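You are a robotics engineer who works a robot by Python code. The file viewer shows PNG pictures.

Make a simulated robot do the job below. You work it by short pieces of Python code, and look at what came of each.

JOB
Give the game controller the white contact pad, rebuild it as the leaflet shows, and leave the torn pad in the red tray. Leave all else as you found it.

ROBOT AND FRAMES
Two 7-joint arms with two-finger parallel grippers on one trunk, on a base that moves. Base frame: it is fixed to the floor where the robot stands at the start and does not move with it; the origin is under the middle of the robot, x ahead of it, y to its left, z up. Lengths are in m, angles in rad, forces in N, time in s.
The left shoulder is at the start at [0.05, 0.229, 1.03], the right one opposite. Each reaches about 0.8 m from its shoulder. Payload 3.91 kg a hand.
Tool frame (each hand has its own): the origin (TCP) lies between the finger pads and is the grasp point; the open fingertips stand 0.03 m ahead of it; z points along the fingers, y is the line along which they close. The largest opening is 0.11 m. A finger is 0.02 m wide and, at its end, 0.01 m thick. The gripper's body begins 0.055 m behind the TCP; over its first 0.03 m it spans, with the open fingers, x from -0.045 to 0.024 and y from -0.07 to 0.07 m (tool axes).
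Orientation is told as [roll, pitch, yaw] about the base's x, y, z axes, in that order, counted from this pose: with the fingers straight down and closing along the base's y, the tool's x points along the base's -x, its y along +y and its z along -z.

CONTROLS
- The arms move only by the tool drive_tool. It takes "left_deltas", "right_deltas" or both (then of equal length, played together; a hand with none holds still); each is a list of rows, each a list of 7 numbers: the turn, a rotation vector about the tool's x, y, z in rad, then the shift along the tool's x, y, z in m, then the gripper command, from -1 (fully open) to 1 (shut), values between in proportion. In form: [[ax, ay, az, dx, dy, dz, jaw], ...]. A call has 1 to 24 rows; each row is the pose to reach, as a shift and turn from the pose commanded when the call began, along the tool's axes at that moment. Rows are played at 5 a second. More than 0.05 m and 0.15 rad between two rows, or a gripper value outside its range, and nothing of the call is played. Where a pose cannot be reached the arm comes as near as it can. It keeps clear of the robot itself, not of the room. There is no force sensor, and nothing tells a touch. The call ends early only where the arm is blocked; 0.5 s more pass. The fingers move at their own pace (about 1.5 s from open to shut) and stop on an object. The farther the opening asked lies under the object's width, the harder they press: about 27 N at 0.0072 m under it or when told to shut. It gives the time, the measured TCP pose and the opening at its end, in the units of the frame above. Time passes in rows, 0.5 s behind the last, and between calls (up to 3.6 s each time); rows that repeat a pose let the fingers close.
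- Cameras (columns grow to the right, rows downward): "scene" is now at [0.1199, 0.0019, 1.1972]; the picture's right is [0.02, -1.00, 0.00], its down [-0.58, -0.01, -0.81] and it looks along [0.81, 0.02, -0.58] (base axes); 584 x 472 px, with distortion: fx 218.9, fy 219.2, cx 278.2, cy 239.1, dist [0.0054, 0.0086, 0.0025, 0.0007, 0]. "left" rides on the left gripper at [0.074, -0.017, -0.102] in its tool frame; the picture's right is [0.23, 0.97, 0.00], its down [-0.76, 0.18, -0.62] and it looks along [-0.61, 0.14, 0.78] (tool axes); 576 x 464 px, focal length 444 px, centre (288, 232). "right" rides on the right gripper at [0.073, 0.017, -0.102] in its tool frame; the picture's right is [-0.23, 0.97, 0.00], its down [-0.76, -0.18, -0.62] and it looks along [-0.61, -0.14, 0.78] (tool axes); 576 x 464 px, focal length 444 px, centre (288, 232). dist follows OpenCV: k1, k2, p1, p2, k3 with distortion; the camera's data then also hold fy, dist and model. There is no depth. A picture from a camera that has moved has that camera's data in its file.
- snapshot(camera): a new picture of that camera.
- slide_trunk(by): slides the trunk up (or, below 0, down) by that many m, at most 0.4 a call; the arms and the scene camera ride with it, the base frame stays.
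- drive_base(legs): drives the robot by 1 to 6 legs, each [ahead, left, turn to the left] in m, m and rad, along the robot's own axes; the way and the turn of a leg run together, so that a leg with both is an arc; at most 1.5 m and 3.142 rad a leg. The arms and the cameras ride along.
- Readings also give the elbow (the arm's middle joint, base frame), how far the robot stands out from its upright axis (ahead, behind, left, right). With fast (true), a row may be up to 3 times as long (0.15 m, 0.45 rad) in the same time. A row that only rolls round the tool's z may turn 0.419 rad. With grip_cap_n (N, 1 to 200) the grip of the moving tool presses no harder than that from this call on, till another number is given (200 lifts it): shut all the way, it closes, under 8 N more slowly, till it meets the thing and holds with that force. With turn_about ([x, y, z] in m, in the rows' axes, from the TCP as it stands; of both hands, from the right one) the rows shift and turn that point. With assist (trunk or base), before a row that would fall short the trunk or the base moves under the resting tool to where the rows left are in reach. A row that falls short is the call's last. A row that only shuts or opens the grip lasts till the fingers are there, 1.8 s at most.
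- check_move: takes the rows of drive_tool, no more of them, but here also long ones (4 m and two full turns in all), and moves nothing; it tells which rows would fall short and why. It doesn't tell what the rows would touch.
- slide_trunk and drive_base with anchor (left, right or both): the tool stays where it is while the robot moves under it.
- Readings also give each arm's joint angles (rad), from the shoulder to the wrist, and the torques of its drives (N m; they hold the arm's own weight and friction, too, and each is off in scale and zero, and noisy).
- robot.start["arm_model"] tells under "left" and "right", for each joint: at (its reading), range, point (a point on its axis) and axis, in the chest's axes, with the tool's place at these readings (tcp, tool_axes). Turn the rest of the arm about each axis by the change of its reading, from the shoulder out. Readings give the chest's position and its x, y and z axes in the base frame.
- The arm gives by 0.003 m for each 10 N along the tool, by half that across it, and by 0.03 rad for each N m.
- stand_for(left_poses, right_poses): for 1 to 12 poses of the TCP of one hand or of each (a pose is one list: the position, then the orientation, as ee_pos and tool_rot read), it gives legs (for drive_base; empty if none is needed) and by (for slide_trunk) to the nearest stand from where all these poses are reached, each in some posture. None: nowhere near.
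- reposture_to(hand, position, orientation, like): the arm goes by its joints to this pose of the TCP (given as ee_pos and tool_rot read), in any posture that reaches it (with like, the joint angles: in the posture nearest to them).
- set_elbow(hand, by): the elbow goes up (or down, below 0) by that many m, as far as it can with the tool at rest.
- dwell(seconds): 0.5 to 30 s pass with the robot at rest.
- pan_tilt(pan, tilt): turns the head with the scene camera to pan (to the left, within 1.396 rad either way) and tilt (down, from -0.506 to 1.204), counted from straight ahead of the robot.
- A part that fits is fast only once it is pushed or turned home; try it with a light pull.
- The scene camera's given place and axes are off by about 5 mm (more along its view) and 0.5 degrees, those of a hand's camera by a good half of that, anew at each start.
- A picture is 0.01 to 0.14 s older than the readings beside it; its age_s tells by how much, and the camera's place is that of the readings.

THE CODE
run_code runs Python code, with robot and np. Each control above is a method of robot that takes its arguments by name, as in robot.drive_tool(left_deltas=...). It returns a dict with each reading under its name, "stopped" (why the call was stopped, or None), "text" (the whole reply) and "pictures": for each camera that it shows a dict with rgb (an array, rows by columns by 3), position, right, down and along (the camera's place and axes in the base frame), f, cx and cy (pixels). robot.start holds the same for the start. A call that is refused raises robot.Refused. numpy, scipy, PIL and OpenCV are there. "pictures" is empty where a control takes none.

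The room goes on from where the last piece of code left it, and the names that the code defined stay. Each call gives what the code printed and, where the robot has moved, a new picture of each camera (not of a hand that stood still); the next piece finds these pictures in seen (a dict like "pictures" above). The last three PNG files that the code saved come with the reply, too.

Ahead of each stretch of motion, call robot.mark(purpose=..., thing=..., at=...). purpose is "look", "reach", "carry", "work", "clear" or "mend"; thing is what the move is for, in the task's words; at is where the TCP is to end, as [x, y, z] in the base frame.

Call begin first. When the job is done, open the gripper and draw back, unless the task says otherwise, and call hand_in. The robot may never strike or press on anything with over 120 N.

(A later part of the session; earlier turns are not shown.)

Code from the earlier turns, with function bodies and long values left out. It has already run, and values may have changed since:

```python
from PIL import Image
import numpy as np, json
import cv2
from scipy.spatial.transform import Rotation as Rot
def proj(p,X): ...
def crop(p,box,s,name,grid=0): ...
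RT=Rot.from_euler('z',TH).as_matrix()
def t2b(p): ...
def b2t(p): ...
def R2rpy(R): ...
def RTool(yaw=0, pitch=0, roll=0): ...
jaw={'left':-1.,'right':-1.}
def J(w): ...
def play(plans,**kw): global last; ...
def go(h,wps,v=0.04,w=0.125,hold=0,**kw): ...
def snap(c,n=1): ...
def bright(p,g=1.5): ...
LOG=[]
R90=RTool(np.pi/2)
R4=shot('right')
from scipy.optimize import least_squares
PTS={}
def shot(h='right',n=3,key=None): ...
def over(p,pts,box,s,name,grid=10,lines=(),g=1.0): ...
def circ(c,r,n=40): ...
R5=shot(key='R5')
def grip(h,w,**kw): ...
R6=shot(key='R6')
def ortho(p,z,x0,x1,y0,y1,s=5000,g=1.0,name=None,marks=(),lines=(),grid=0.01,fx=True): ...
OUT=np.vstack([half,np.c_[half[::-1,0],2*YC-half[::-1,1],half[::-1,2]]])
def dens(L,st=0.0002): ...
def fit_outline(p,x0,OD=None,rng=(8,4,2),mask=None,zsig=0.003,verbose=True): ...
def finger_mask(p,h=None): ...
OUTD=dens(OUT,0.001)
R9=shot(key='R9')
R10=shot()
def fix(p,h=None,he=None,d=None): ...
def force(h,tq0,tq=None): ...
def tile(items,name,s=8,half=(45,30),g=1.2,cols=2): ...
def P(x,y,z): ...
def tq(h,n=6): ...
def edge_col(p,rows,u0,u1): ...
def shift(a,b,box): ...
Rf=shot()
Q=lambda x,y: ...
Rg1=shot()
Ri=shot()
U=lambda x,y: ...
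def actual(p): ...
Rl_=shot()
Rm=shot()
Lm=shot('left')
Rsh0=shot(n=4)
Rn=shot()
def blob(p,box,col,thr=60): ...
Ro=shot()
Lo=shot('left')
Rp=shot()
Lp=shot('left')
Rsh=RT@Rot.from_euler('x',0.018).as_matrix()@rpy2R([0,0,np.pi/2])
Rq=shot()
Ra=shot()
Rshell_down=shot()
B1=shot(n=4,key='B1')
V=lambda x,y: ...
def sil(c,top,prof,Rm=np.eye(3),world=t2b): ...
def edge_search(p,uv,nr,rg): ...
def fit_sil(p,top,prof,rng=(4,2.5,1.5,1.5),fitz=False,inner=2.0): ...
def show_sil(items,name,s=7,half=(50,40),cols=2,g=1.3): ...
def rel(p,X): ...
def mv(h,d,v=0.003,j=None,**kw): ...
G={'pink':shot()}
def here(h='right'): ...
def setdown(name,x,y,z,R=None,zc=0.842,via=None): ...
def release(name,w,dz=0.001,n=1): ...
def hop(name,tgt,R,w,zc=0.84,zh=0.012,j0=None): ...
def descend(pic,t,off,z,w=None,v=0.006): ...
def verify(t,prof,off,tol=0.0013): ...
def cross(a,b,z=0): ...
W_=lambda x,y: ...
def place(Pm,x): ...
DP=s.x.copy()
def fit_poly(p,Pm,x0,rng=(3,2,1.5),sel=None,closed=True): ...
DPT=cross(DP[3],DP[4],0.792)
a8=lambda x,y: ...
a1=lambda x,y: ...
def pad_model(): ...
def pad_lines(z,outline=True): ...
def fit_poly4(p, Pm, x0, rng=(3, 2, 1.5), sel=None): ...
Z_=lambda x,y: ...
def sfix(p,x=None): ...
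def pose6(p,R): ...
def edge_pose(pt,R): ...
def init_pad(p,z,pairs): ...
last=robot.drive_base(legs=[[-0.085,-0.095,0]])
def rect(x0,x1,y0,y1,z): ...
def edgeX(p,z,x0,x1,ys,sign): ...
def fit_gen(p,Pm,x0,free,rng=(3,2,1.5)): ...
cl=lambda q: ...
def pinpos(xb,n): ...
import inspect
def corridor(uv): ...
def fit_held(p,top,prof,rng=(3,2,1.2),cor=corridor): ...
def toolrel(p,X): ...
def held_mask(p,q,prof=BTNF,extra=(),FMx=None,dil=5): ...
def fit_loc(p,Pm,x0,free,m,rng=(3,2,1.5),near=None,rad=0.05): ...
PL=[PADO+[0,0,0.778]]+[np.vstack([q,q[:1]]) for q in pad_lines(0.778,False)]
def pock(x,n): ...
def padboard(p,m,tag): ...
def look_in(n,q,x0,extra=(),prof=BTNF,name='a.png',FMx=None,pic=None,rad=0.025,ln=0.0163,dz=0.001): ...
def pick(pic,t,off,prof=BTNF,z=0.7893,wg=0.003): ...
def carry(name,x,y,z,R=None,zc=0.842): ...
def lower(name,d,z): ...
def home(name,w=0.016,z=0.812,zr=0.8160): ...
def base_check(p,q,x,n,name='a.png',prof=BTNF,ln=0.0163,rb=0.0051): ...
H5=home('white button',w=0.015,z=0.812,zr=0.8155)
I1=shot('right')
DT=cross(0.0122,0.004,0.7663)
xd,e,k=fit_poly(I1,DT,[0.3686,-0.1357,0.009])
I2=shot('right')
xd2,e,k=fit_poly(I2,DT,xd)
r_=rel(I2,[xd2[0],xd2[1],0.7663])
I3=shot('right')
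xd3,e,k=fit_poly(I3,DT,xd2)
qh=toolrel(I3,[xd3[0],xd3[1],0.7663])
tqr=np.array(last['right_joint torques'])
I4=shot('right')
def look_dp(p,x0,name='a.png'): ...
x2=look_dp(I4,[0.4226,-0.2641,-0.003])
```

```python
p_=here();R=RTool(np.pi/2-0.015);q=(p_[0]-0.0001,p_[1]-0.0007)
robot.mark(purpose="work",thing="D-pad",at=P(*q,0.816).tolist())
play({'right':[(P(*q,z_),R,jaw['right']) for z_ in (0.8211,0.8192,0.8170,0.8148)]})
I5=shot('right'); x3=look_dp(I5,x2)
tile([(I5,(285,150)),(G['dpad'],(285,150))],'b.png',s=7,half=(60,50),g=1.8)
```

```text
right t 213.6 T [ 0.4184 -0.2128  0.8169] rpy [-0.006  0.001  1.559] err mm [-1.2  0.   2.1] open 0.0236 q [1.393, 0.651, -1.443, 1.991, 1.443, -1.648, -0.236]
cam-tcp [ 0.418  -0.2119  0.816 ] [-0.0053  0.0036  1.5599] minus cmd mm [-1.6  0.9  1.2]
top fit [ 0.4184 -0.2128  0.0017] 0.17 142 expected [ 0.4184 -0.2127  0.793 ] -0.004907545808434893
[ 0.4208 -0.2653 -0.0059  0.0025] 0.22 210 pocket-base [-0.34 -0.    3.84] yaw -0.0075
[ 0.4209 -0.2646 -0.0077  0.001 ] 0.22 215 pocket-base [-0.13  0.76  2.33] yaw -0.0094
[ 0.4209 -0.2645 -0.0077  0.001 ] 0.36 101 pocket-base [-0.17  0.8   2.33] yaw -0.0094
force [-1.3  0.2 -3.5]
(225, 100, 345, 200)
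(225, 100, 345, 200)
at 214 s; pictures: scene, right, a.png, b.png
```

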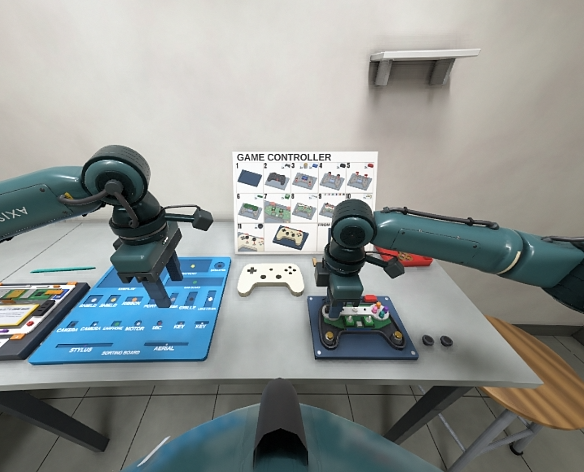

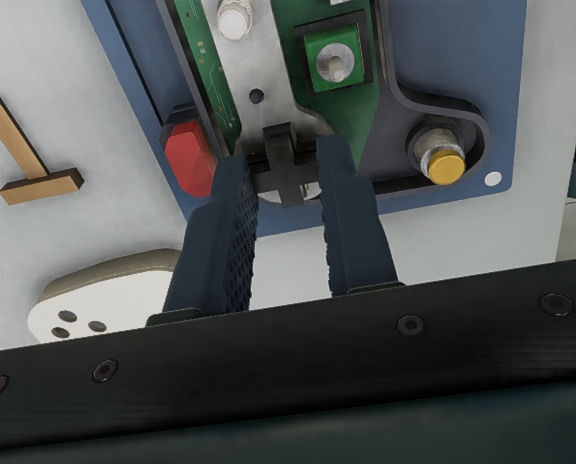

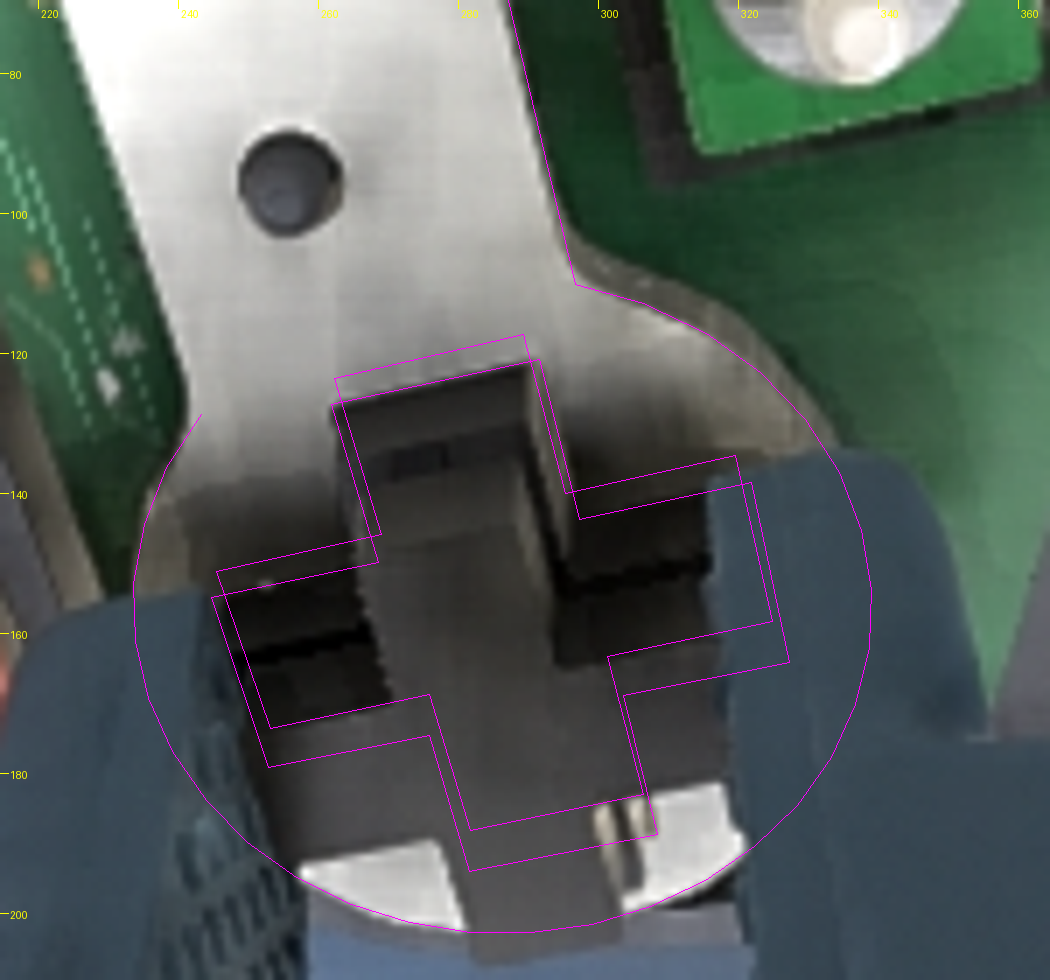

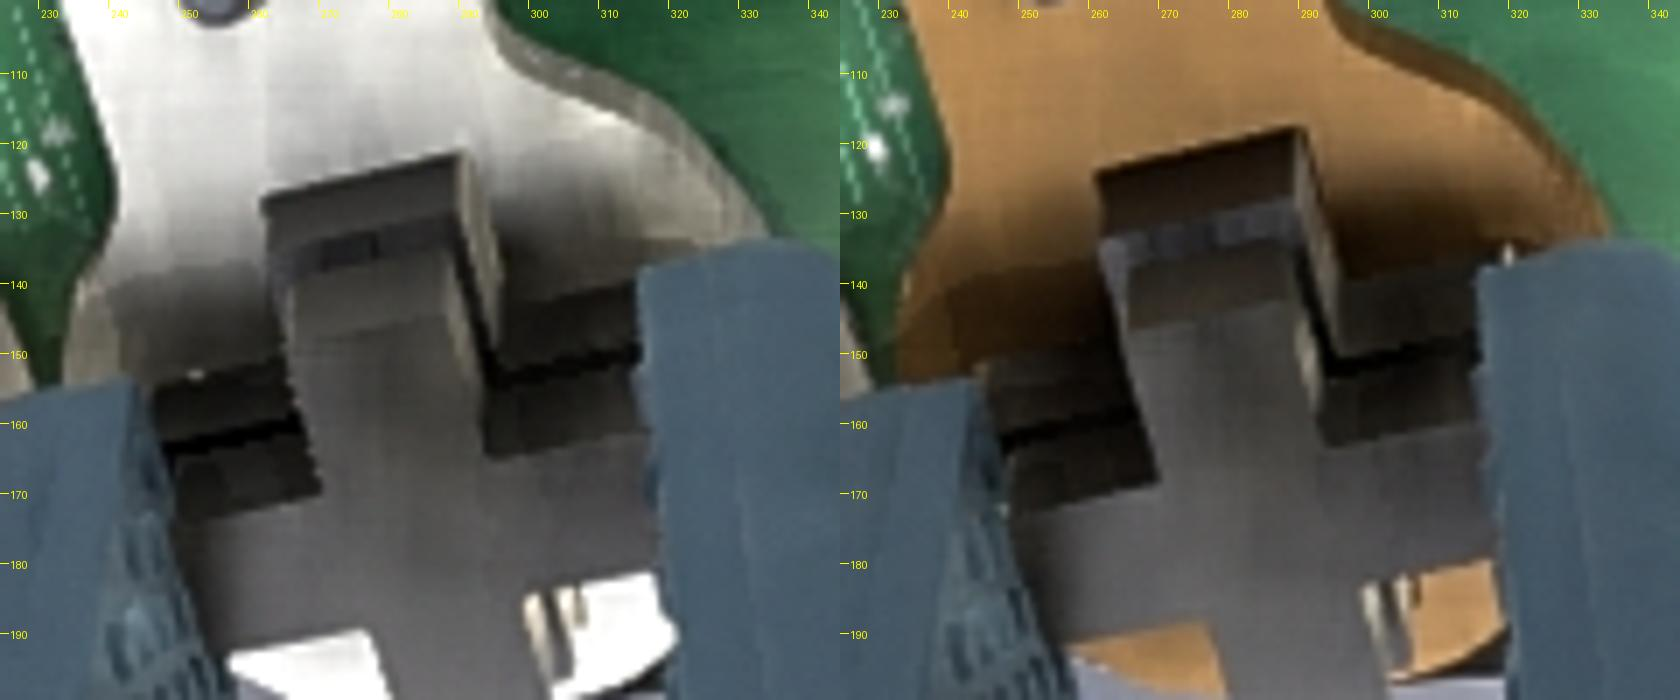

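```python
I6=home('D-pad',w=0.032,z=0.8122,zr=0.816)
W=Image.new('RGB',(1728,928))
for i,p in enumerate([Rsh0,Rsh,Rshell_down,I6,R9,B1]):
    W.paste(Image.fromarray(p['rgb']),(576*(i%3),464*(i//3))); print(b2t(actual(p)[0]),R2rpy(RT.T@actual(p)[1]),p['open'])
W.save('a.png')
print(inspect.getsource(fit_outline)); print(np.array(OUT).shape,np.array(OUTD).shape); print(PTS)
```

```text
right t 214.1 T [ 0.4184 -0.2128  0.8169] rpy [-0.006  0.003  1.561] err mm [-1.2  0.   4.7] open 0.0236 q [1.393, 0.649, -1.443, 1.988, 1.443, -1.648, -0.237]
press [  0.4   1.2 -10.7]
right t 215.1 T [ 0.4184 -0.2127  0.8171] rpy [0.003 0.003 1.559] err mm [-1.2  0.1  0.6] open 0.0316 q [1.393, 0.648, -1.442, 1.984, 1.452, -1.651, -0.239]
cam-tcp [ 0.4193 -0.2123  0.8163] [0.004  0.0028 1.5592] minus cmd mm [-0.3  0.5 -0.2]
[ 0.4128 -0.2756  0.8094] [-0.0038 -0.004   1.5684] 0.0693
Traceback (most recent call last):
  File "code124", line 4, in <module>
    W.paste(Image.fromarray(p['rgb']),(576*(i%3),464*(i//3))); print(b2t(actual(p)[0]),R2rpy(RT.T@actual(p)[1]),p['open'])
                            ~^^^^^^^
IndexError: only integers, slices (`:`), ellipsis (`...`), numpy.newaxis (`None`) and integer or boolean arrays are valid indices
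at 215 s; pictures: scene, right
```

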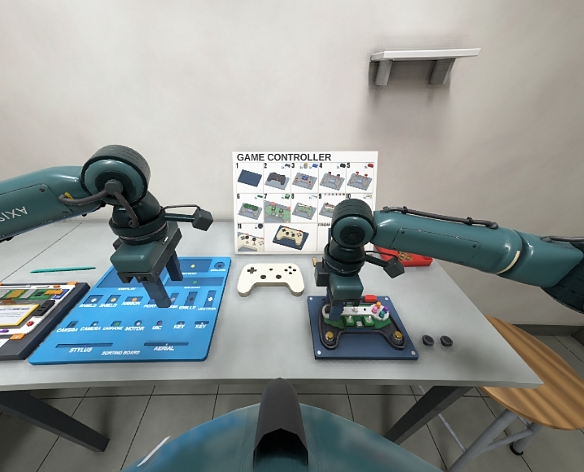

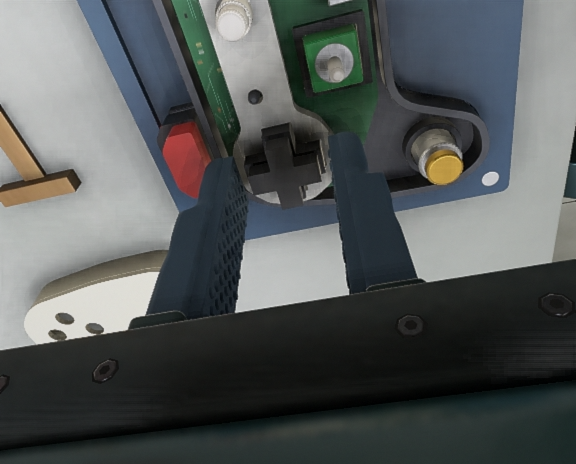

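```python
for i,p in enumerate(LOG):
    nm=[k for k,v in globals().items() if v is p and k not in('p','pic','g','_','p1')]
    if i<48: print(i,p['h'],nm,b2t(actual(p)[0]),R2rpy(RT.T@actual(p)[1]),round(p['open'],4))
print(np.array(OUT).shape,np.array(OUTD).shape); print(PTS)
```

```text
0 right ['R4', 'P_'] [ 0.3939 -0.2719  0.9009] [-0.0039  0.0003  1.5716] 0.042
1 right ['R5'] [ 0.3956 -0.2838  0.8242] [-0.0039  0.0016  1.5742] 0.0347
2 right ['R6'] [ 0.3958 -0.2841  0.8241] [-0.0039  0.0019  1.5731] 0.0186
3 right ['R7'] [ 0.3956 -0.2846  0.8601] [-0.0023  0.0029  1.5734] 0.0186
4 right ['R8'] [ 0.3975 -0.2902  0.8335] [ 0.0103 -0.149   1.6072] 0.0186
5 right ['R9'] [ 0.3962 -0.2843  0.8261] [-0.0024 -0.004   1.5657] 0.0186
6 left ['L3'] [ 0.3911 -0.1831  0.8362] [-0.0046  0.8705  1.5654] 0.0
7 right ['R10'] [ 0.3962 -0.2842  0.8256] [-0.0012 -0.0047  1.5669] 0.0186
8 left ['L4'] [ 0.3955 -0.205   0.8155] [-0.0018  0.8907  1.5719] 0.0
9 right ['R11'] [ 0.3957 -0.2842  0.8256] [-0.0018 -0.0044  1.5667] 0.0186
10 left ['L5'] [ 0.3954 -0.2041  0.8156] [-0.0046  0.9041  1.5705] 0.0
11 right ['R12'] [ 0.3965 -0.2837  0.8351] [-0.0013 -0.0029  1.5683] 0.0186
12 right [] [ 0.3651 -0.4344  0.7927] [-0.0031 -0.0034  1.5664] 0.0186
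13 right [] [ 0.3643 -0.4338  0.7841] [-0.0014 -0.0041  1.5675] 0.0186
14 right [] [ 0.3648 -0.4345  0.7841] [-0.0022 -0.0034  1.5671] 0.0186
15 right ['Rd'] [ 0.3651 -0.4343  0.784 ] [-0.0019 -0.0022  1.5672] 0.0186
16 right ['Re'] [ 0.3653 -0.4334  0.7828] [-0.0032 -0.0019  1.5677] 0.0304
17 right ['Rf'] [ 0.3951 -0.2647  0.8508] [-0.0027 -0.0009  1.5673] 0.0304
18 right ['Rg1'] [ 0.3948 -0.249   0.8246] [-0.0018 -0.0016  1.5682] 0.0304
19 right ['Rh'] [ 0.3952 -0.2487  0.8242] [-0.0031 -0.001   1.5681] 0.0188
20 left [] [ 0.3956 -0.2038  0.8159] [-0.0043  0.9035  1.5711] 0.0
21 right ['Ri'] [ 0.396  -0.2486  0.8427] [-0.003  -0.0007  1.5675] 0.0188
22 left ['Li'] [ 0.3956 -0.2038  0.8159] [-0.0042  0.9034  1.5712] 0.0
23 right ['Rj'] [ 0.3658 -0.4019  0.7846] [-0.0037 -0.0035  1.5688] 0.0188
24 left ['Lj'] [ 0.3968 -0.2144  0.8285] [0.0032 0.8749 1.5789] 0.0153
25 right ['Rk'] [ 0.3646 -0.4028  0.7833] [-0.0028 -0.0016  1.5677] 0.0309
26 right ['Rl_'] [ 0.4115 -0.2842  0.8455] [0.0017 0.0046 1.5665] 0.0882
27 left ['Ll'] [ 0.3964 -0.2289  0.819 ] [0.0075 0.8737 1.5783] 0.0139
28 right ['Rm'] [ 0.412  -0.2751  0.8113] [ 0.0004 -0.0046  1.565 ] 0.0847
29 left ['Lm'] [ 0.3964 -0.2293  0.8182] [-0.0063  0.8879  1.5678] 0.0032
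30 right ['Rsh0'] [ 0.4128 -0.2756  0.8094] [-0.0038 -0.004   1.5684] 0.0693
31 right ['Rn'] [ 0.4115 -0.2764  0.8127] [-0.0064  0.0031  1.5662] 0.0693
32 left ['Ln'] [ 0.3958 -0.2299  0.8169] [0.0012 0.8897 1.5732] 0.0032
33 right ['Ro'] [ 0.4109 -0.275   0.8142] [-0.0103  0.0037  1.5684] 0.0693
34 left ['Lo'] [ 0.3962 -0.2292  0.8173] [-0.0001  0.8947  1.5718] 0.0032
35 right ['Rp'] [ 0.412  -0.2757  0.8123] [-0.004  -0.0073  1.5679] 0.0693
36 left ['Lp'] [ 0.3945 -0.1785  0.8625] [0.0026 0.8778 1.5761] 0.014
37 right ['Rq'] [ 0.4113 -0.274   0.8464] [-0.0028 -0.0182  1.5673] 0.0693
38 right ['Ra'] [ 0.5503 -0.089   0.7945] [-0.0018 -0.017   1.5655] 0.0693
39 right ['Rb'] [ 0.55   -0.0887  0.7883] [-0.0024 -0.0181  1.5686] 0.0693
40 right ['Rc_'] [ 0.5508 -0.0894  0.7878] [-0.0022 -0.0274  1.5689] 0.0693
41 right ['Rshell_down'] [ 0.5503 -0.0897  0.7877] [-0.0017 -0.0205  1.566 ] 0.0853
42 right ['B1'] [ 0.4189 -0.3012  0.8422] [ 0.0009 -0.006   1.5689] 0.0204
43 right ['B2'] [ 0.4199 -0.3011  0.8154] [ 0.0015 -0.0054  1.5713] 0.0165
44 right [] [ 0.4198 -0.3009  0.8156] [ 0.0016 -0.0054  1.5714] 0.0072
45 right ['B3'] [ 0.4206 -0.2997  0.8194] [ 0.001  -0.0045  1.5708] 0.0072
46 right [] [ 0.4402 -0.3916  0.7893] [ 0.003  -0.0028  1.5712] 0.0072
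47 right [] [ 0.4409 -0.3912  0.7879] [ 0.0018 -0.0032  1.572 ] 0.0161
(60, 3) (529, 3)
{'capL': array([ 0.3961, -0.2454,  0.8051]), 'capR': array([ 0.3959, -0.2854,  0.805 ]), 'dpA': array([ 0.4244, -0.2255,  0.7924]), 'dpB': array([ 0.4326, -0.2172,  0.7927]), 'dpC': array([ 0.4325, -0.2088,  0.792 ]), 'dpD': array([ 0.4243, -0.2003,  0.7917]), 'pink': array([ 0.4198, -0.3059,  0.7918]), 'restA': array([ 0.5513, -0.2081,  0.7584]), 'white': array([ 0.423 , -0.2653,  0.792 ]), 'orange': array([ 0.4308, -0.3172,  0.7914]), 'purple': array([ 0.4194, -0.3283,  0.7917]), 'teal': array([ 0.4084, -0.317 ,  0.7915]), 'dotBL': array([ 0.4648, -0.1754,  0.7658]), 'dotFL': array([ 0.3396, -0.1754,  0.7646]), 'rBLt': array([ 0.5521, -0.2083,  0.7583]), 'rBRt': array([ 0.5518, -0.216 ,  0.7582]), 'rFLb': array([ 0.5165, -0.2083,  0.7508]), 'rFLt': array([ 0.5166, -0.2083,  0.7579]), 'rFRb': array([ 0.5167, -0.2156,  0.7505]), 'rFRt': array([ 0.5165, -0.2156,  0.7579])}
at 215 s; pictures: none, as the robot has not moved
```

```python
W=Image.new('RGB',(1728,928))
for i,p in enumerate([Rl_,Rsh0,Rq,Ra,Rshell_down,B1]):
    W.paste(Image.fromarray(p['rgb']),(576*(i%3),464*(i//3)))
W.save('a.png')
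W=Image.new('RGB',(1728,928))
for i,p in enumerate([R4,Ro,Rp,Lo,Lp,Lm]):
    W.paste(Image.fromarray(p['rgb']),(576*(i%3),464*(i//3)))
W.save('b.png')
print(np.array(OUT).round(4)[::2])
```

```text
[[ 0.4475 -0.2648  0.787 ]
 [ 0.4479 -0.2984  0.787 ]
 [ 0.4479 -0.3188  0.787 ]
 [ 0.4455 -0.3276  0.787 ]
 [ 0.4392 -0.3355  0.787 ]
 [ 0.4302 -0.3409  0.787 ]
 [ 0.4    -0.3465  0.787 ]
 [ 0.362  -0.3486  0.787 ]
 [ 0.349  -0.3431  0.787 ]
 [ 0.3451 -0.3233  0.787 ]
 [ 0.3491 -0.3176  0.787 ]
 [ 0.361  -0.3126  0.787 ]
 [ 0.3738 -0.3065  0.787 ]
 [ 0.3765 -0.3004  0.787 ]
 [ 0.3768 -0.2915  0.787 ]
 [ 0.3768 -0.2648  0.787 ]
 [ 0.3767 -0.2335  0.787 ]
 [ 0.3757 -0.2262  0.787 ]
 [ 0.3705 -0.2208  0.787 ]
 [ 0.3519 -0.2133  0.787 ]
 [ 0.3468 -0.2097  0.787 ]
 [ 0.3444 -0.2024  0.787 ]
 [ 0.355  -0.1825  0.787 ]
 [ 0.38   -0.1813  0.787 ]
 [ 0.42   -0.186   0.787 ]
 [ 0.4351 -0.191   0.787 ]
 [ 0.4428 -0.1979  0.787 ]
 [ 0.447  -0.2062  0.787 ]
 [ 0.448  -0.2205  0.787 ]
 [ 0.4475 -0.2624  0.787 ]]
at 215 s; pictures: a.png, b.png
```

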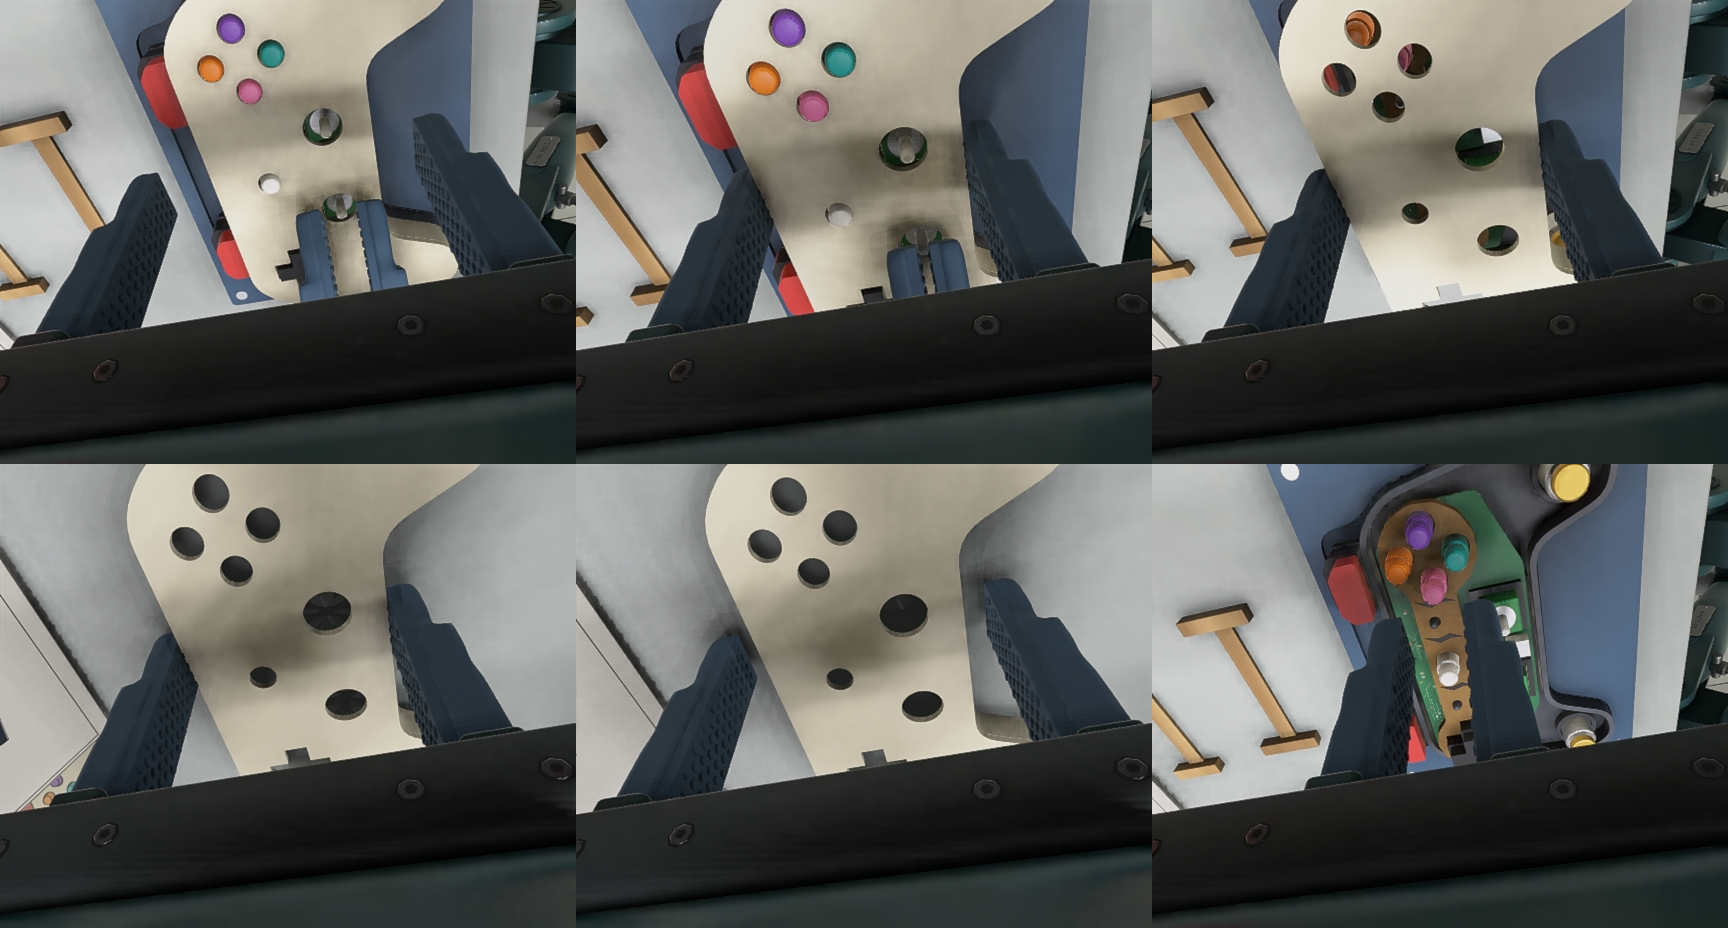

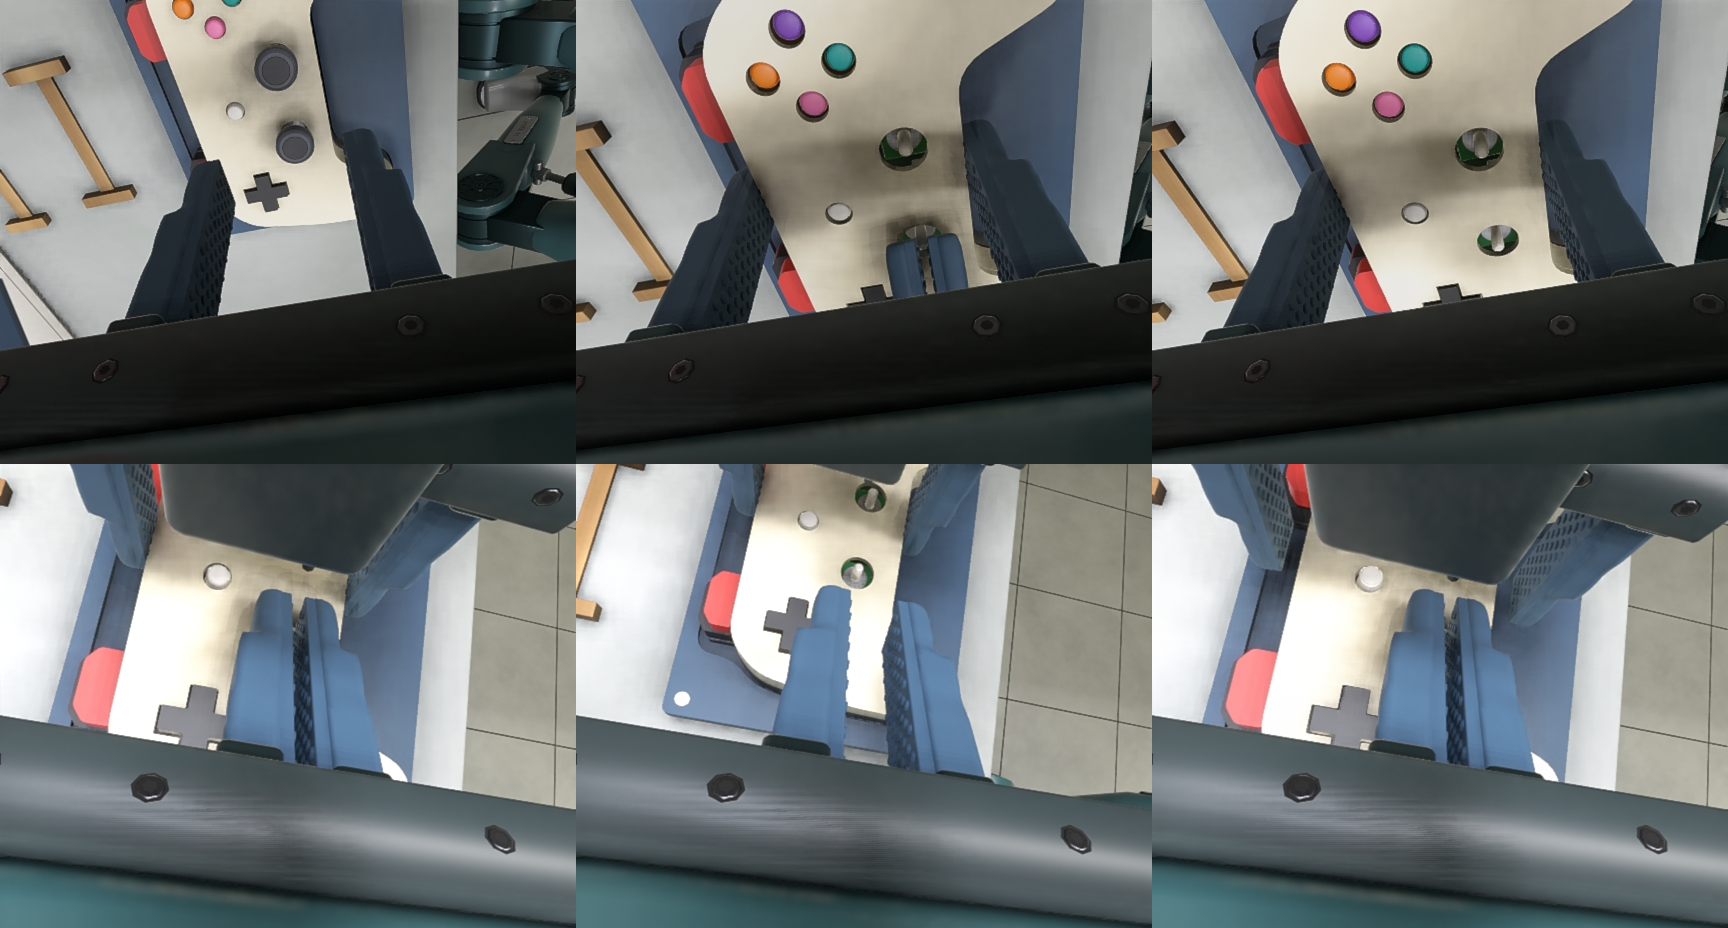

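```python
hop('top shell',[0.5503,-0.0903,0.7875],R90,0.087,zh=0.016)
K1=shot('right')
s_=snap('scene',3); crop(s_,(280,260,460,380),6,'b.png')
ortho(Rshell_down,0.767,0.49,0.60,-0.17,-0.02,s=7000,name='a.png',g=1.0)
```

```text
right t 217.7 T [ 0.551  -0.0878  0.8047] rpy [-0.003  0.004  1.567] err mm [0.7 2.5 1.2] open 0.087 q [1.44, 0.096, -1.47, 1.138, 1.412, -1.599, -0.536]
cam-tcp [ 0.5512 -0.0883  0.803 ] [-0.0018  0.0036  1.5663] minus cmd mm [ 0.9  2.  -0.5]
at 218 s; pictures: scene, right, b.png, a.png
```

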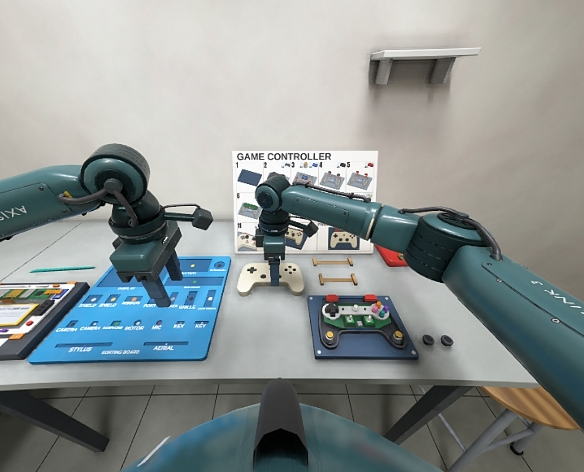

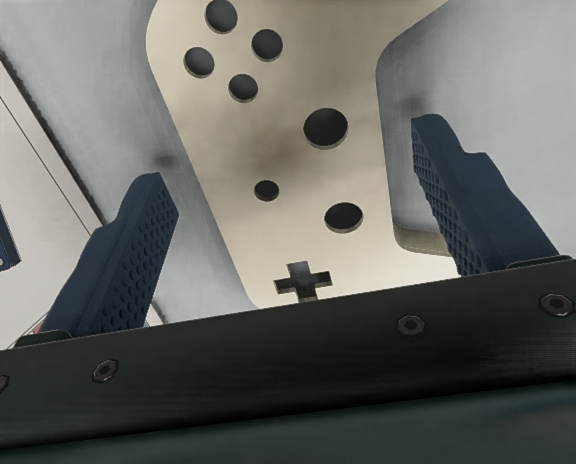

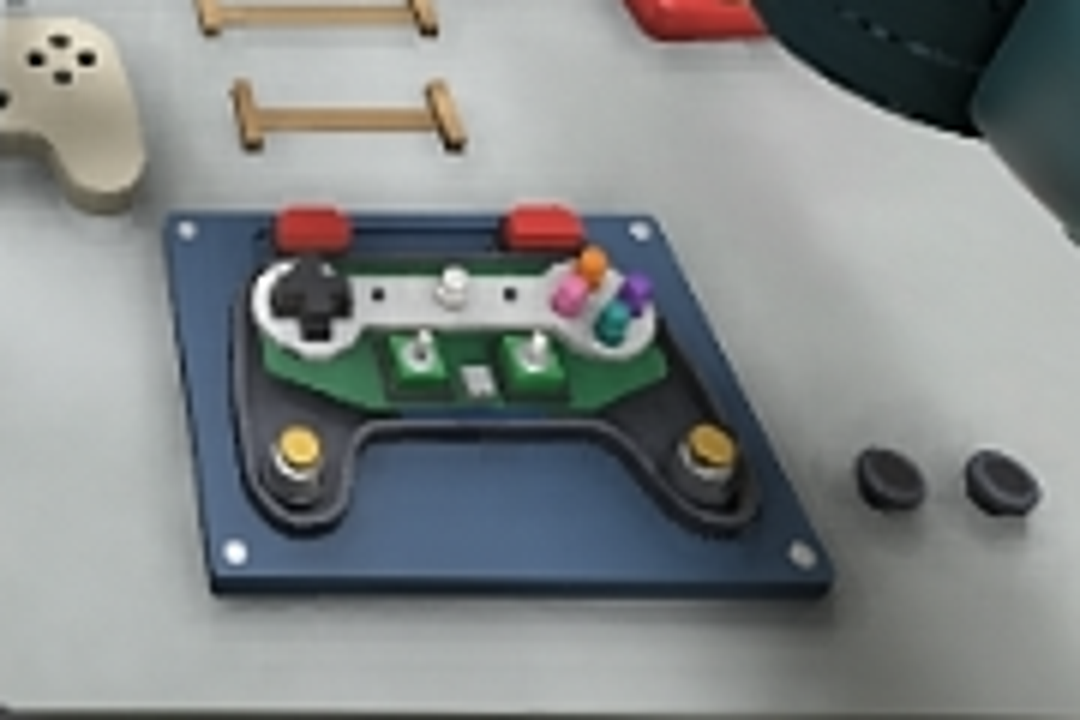

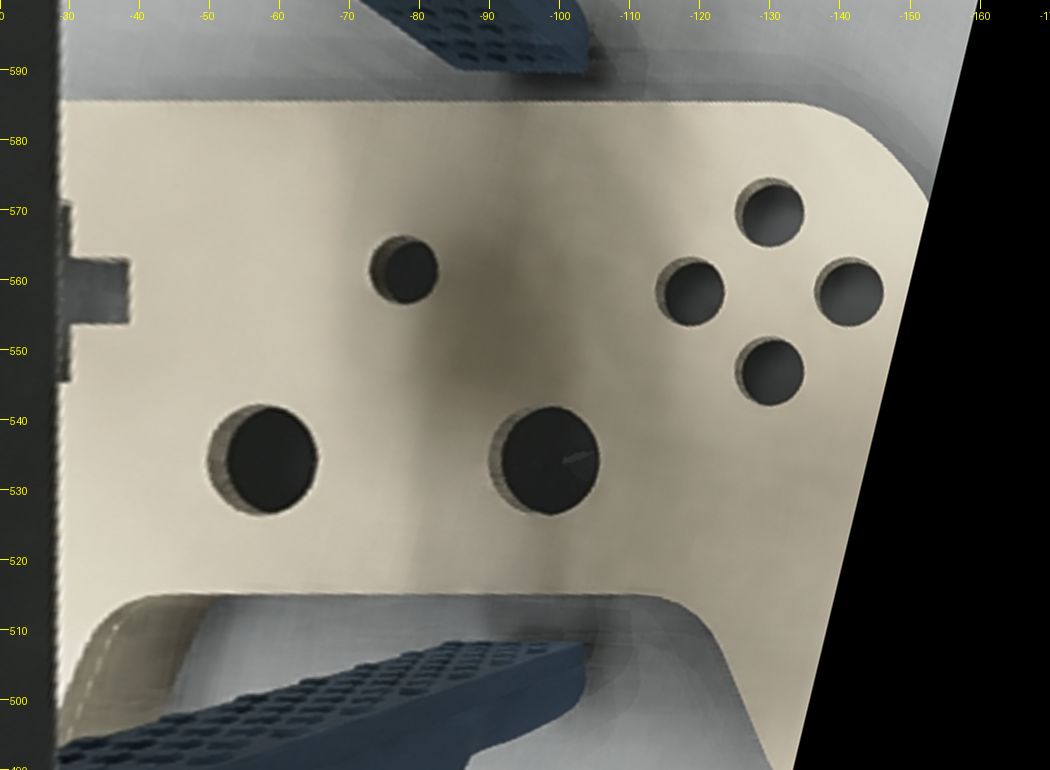

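```python
HS={'white':(0,0),'pink':(-0.003,-0.0409),'purple':(-0.003,-0.0635),'orange':(0.0083,-0.0522),'teal':(-0.0143,-0.0522)}
def closed(q): return np.vstack([q,q[:1]])
SH=[closed(np.array(circ((*q,0),0.00495))) for q in HS.values()]+[closed(np.array(circ((-0.027,s*0.020,0),0.0079,60))) for s in(-1,1)]
SH+=[closed(cross(0.013,0.0047)+[-0.003,0.0522,0]),np.array([[0.0242,-0.053,0],[0.0242,0.053,0]]),np.array([[-0.0464,-0.032,0],[-0.0464,0.032,0]])]
def T6(x,Q): return np.asarray(Q)@Rot.from_rotvec(x[3:]).as_matrix().T+x[:3]
def fit6(p,Pm,x0,free=range(6),rng=(2,1.3,0.9),m=None,prior=None):
    c=fix(p);x=np.array(x0,float);free=list(free);D_=np.vstack([dens(q,0.0004) for q in Pm])
    m=finger_mask(p) if m is None else m
    def full(y): z=x.copy();z[free]=y;return z
    f=lambda y,Q:proj(c,t2b(T6(y,Q)))
    for rg in rng:
        uv=f(x,D_);tg=np.gradient(uv,axis=0);ln=np.linalg.norm(tg,axis=1);tg/=ln[:,None]+1e-9;nr=np.c_[-tg[:,1],tg[:,0]]
        ok=(uv[:,0]>3)&(uv[:,0]<572)&(uv[:,1]>3)&(uv[:,1]<340)&(ln<3*np.median(ln));ok[ok]&=~m[uv[ok,1].astype(int),uv[ok,0].astype(int)]
        d,g=edge_search(p,uv[ok],nr[ok],rg);w=np.minimum(g/np.median(g),1.0);tgt=uv[ok]+d[:,None]*nr[ok]
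        s=least_squares(lambda y:((f(full(y),D_[ok])-tgt)*nr[ok]).sum(1)*w,x[free],x_scale=np.array([.001,.001,.001,.02,.02,.02])[free],loss='cauchy',f_scale=0.4);x=full(s.x)
    return x,round(float(np.median(np.abs(s.fun))),2),int(ok.sum())
def in_tool(p,x):
    Pp,Rr_=actual(p);return toolrel(p,x[:3]),Rr_.T@RT@Rot.from_rotvec(x[3:]).as_matrix()
def from_tool(p,q,M):
    Pp,Rr_=actual(p);return np.r_[b2t(Pp+Rr_@q),Rot.from_matrix(RT.T@Rr_@M).as_rotvec()]
def pshow(tag,p,x,e,k):
    q,M=in_tool(p,x);print(tag,(x[:3]*1000).round(2),(x[3:]*1000).round(1),e,k,'tool',(q*1000).round(2),(Rot.from_matrix((RT.T@R90)@M).as_rotvec()*1000).round(1))
FS={}
for tag,p,x0 in [('down',Rshell_down,[0.5614,-0.0777,0.767,0,0,0]),('K1',K1,[0.5614,-0.0777,0.767,0,0,0]),('Rsh0',Rsh0,[0.4235,-0.2645,0.789,0,0,0]),('Rl_',Rl_,[0.4235,-0.2645,0.789,0,0,0])]:
    x,e,k=fit6(p,SH,x0,[0,1,5],rng=(4,3,2));x,e,k=fit6(p,SH,x);FS[tag]=x;pshow(tag,p,x,e,k)
over(K1,[],(130,0,430,320),3.4,'a.png',20,lines=[T6(FS['K1'],q) for q in SH])
over(Rsh0,[],(110,0,430,320),3.4,'b.png',20,lines=[T6(FS['Rsh0'],q) for q in SH])
```

```text
down [561.51 -77.54 766.93] [ 3.1  1.8 -1.2] 0.11 1053 tool [-11.77 -11.09  21.01] [-17.4   3.5   3.6]
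K1 [561.88 -76.48 766.89] [7.4 1.3 1.8] 0.12 1181 tool [-11.77 -10.65  36.92] [11.   3.2  6.3]
Rsh0 [ 423.95 -264.82  789.41] [  8.5 -11.8   3.3] 0.13 852 tool [-10.71 -11.1   20.05] [ 4.5 -8.   5.7]
Rl_ [ 423.43 -264.8   790.49] [  9.5 -24.8   3.5] 0.16 1307 tool [-19.68 -11.95  54.92] [ 14.1 -26.5   7.7]
at 218 s; pictures: a.png, b.png
```

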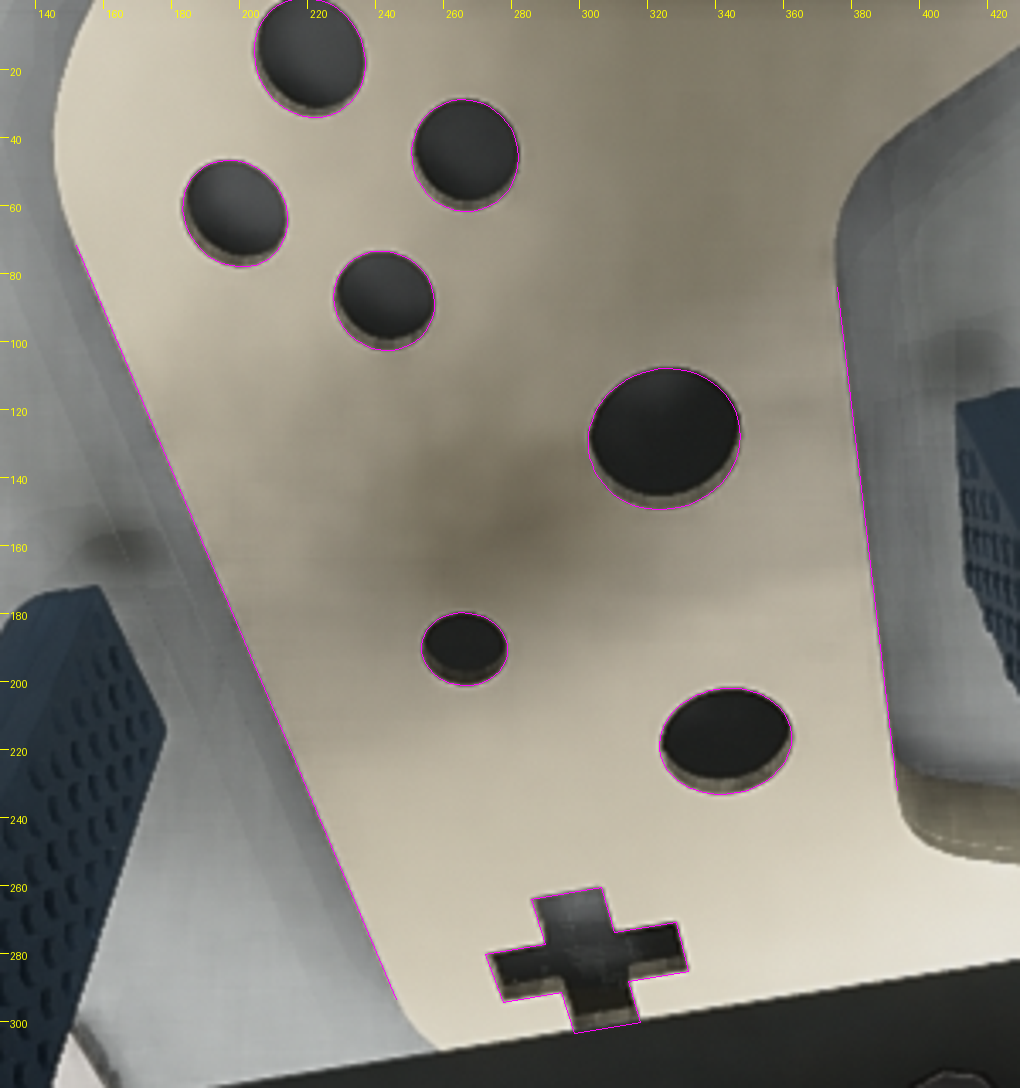

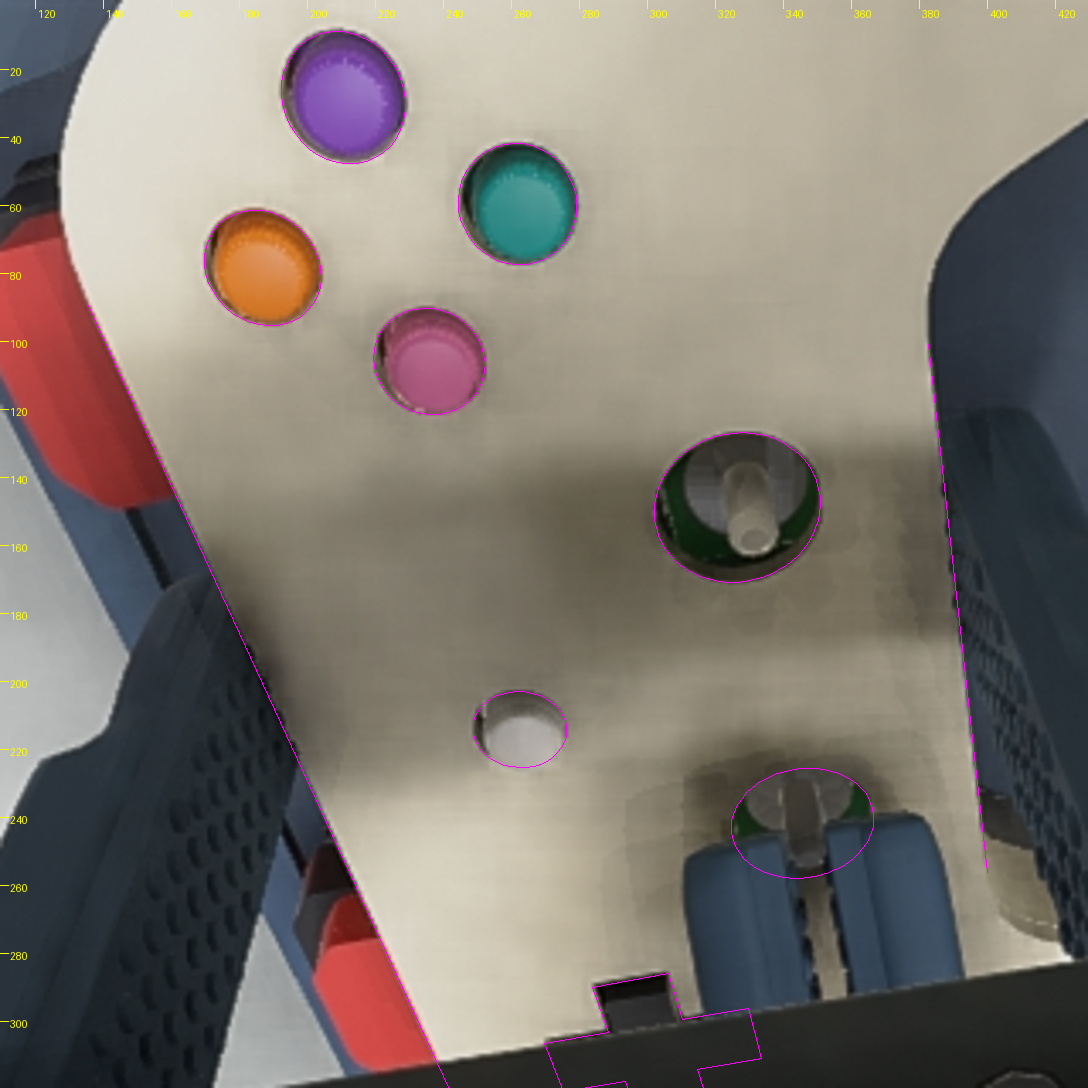

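```python
def capmask(p):
    m=finger_mask(p).astype(np.uint8);c=fix(p)
    for Y in(-0.2845,-0.2445):
        pts=np.vstack([proj(c,t2b(np.array(circ((0.396,Y,z),0.0115)))) for z in(0.789,0.806)]);cv2.fillConvexPoly(m,cv2.convexHull(pts.astype(np.int32)),1)
    return m>0
for tag,p in [('R4',R4),('R5',R5),('R6',R6),('R9',R9),('R10',R10),('Rf',Rf),('Rg1',Rg1),('Ri',Ri),('Rl_',Rl_),('Rm',Rm),('Rsh0',Rsh0),('Rn',Rn),('Ro',Ro),('Rp',Rp),('Rq',Rq)]:
    z0={'Rn':0.792,'Ro':0.794,'Rp':0.792,'Rq':0.826}.get(tag,0.789)
    m=capmask(p) if tag!='Rq' else None
    x,e,k=fit6(p,SH,[0.4235,-0.2645,z0,0,0,0],[0,1,5],rng=(5,4,3,2),m=m);x,e,k=fit6(p,SH,x,rng=(2.5,2,1.3,0.9),m=m);FS[tag]=x;pshow(tag,p,x,e,k)
```

```text
R4 [ 422.74 -266.02  792.03] [ 2.6  4.5 -0.9] 0.15 809 tool [ -5.92 -28.45 109.  ] [ 2.9  8.4 -1.7]
R5 [ 423.61 -264.57  789.17] [ 12.4 -13.1  -2.5] 0.2 462 tool [-19.24 -27.95  35.07] [14.  -9.3 -5.9]
R6 [ 423.8  -264.84  789.17] [10.2 -6.7 -3.7] 0.17 461 tool [-19.25 -27.87  34.97] [12.1 -2.8 -6. ]
R9 [ 423.79 -264.24  789.65] [  9.8 -10.6   1.6] 0.18 487 tool [-20.03 -27.41  36.57] [ 5.9 -8.2  6.6]
R10 [ 424.24 -264.18  789.75] [13.  -8.1  4.1] 0.17 471 tool [-19.97 -27.93  35.96] [ 8.3 -6.8  8. ]
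Rf [ 423.12 -264.79  791.31] [11.6 12.4  5.2] 0.14 638 tool [  0.06 -27.87  59.58] [10.7 15.2  8.6]
Rg1 [ 422.79 -266.27  790.49] [ 1.  -1.8  1.7] 0.1 513 tool [ 17.22 -27.96  34.11] [-0.5  0.   4.2]
Ri [ 423.67 -265.22  791.88] [ 9.3 -2.4  3.3] 0.1 463 tool [ 16.57 -27.61  50.89] [8.6 0.6 6.6]
Rl_ [ 423.44 -264.8   790.45] [ 11.1 -26.2   4.2] 0.18 1061 tool [-19.68 -11.97  54.96] [ 15.7 -27.9   8.5]
Rm [ 423.67 -265.29  791.15] [ 6.1 -4.   0.2] 0.15 755 tool [ -9.78 -11.65  20.2 ] [ 1.5 -4.4  6.1]
Rsh0 [ 424.01 -264.75  789.26] [ 11.2 -13.9   4.3] 0.14 605 tool [-10.78 -11.15  20.21] [  7.2 -10.    6.7]
Rn [ 422.82 -265.78  792.62] [  1.6 -10.4   1.1] 0.18 608 tool [-10.75 -11.16  20.11] [ 4.7 -4.   5.7]
Ro [ 422.27 -264.36  793.77] [-19.5 -15.    1.6] 0.18 615 tool [-10.71 -11.18  20.51] [-15.7  -4.7   4.1]
Rp [ 423.25 -264.76  791.73] [-15.4  -9.7   1.6] 0.19 617 tool [-10.81 -11.16  20.64] [-22.7  -5.7   4.5]
Rq [ 422.51 -262.94  825.91] [-10.2   7.9   1. ] 0.18 870 tool [-10.73 -11.09  20.77] [-28.4  10.7   4.5]
at 218 s; pictures: none, as the robot has not moved
```

```python
p_=here();tx,ty=p_[0]-0.0004,p_[1]+0.0058
robot.mark(purpose="reach",thing="top shell",at=P(tx,ty,0.7872).tolist())
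go('right',[(P(tx,ty-0.001,0.797),None,J(0.084),0.007),(P(tx,ty,0.7872),None,J(0.082),0.006)])
grip('right',0.062)
K2=shot('right'); tqr=np.array(last['right_joint torques'])
x,e,k=fit6(K2,SH,FS['K1'],[0,1,5],rng=(4,3,2));x,e,k=fit6(K2,SH,x);FS['K2']=x;pshow('K2',K2,x,e,k)
qS,MS=in_tool(K2,x)
over(K2,[],(100,0,440,320),3.2,'a.png',20,lines=[T6(x,q) for q in SH])
```

```text
right t 219.2 T [ 0.5501 -0.0835  0.7884] rpy [-0.002  0.003  1.572] err mm [0.2 1.  1.2] open 0.0813 q [1.414, 0.079, -1.48, 1.121, 1.393, -1.574, -0.541]
right t 219.8 T [ 0.5501 -0.0834  0.7884] rpy [-0.002  0.003  1.572] err mm [0.2 1.1 1.2] open 0.0692 q [1.414, 0.079, -1.48, 1.121, 1.393, -1.574, -0.539]
cam-tcp [ 0.5485 -0.084   0.7884] [-0.0022  0.003   1.571 ] minus cmd mm [-1.4  0.5  1.2]
K2 [560.44 -78.18 767.43] [ 4.7  1.7 -0.6] 0.1 862 tool [ -5.6  -11.08  20.99] [ 7.7  3.9 -0.9]
at 220 s; pictures: scene, right, a.png
```

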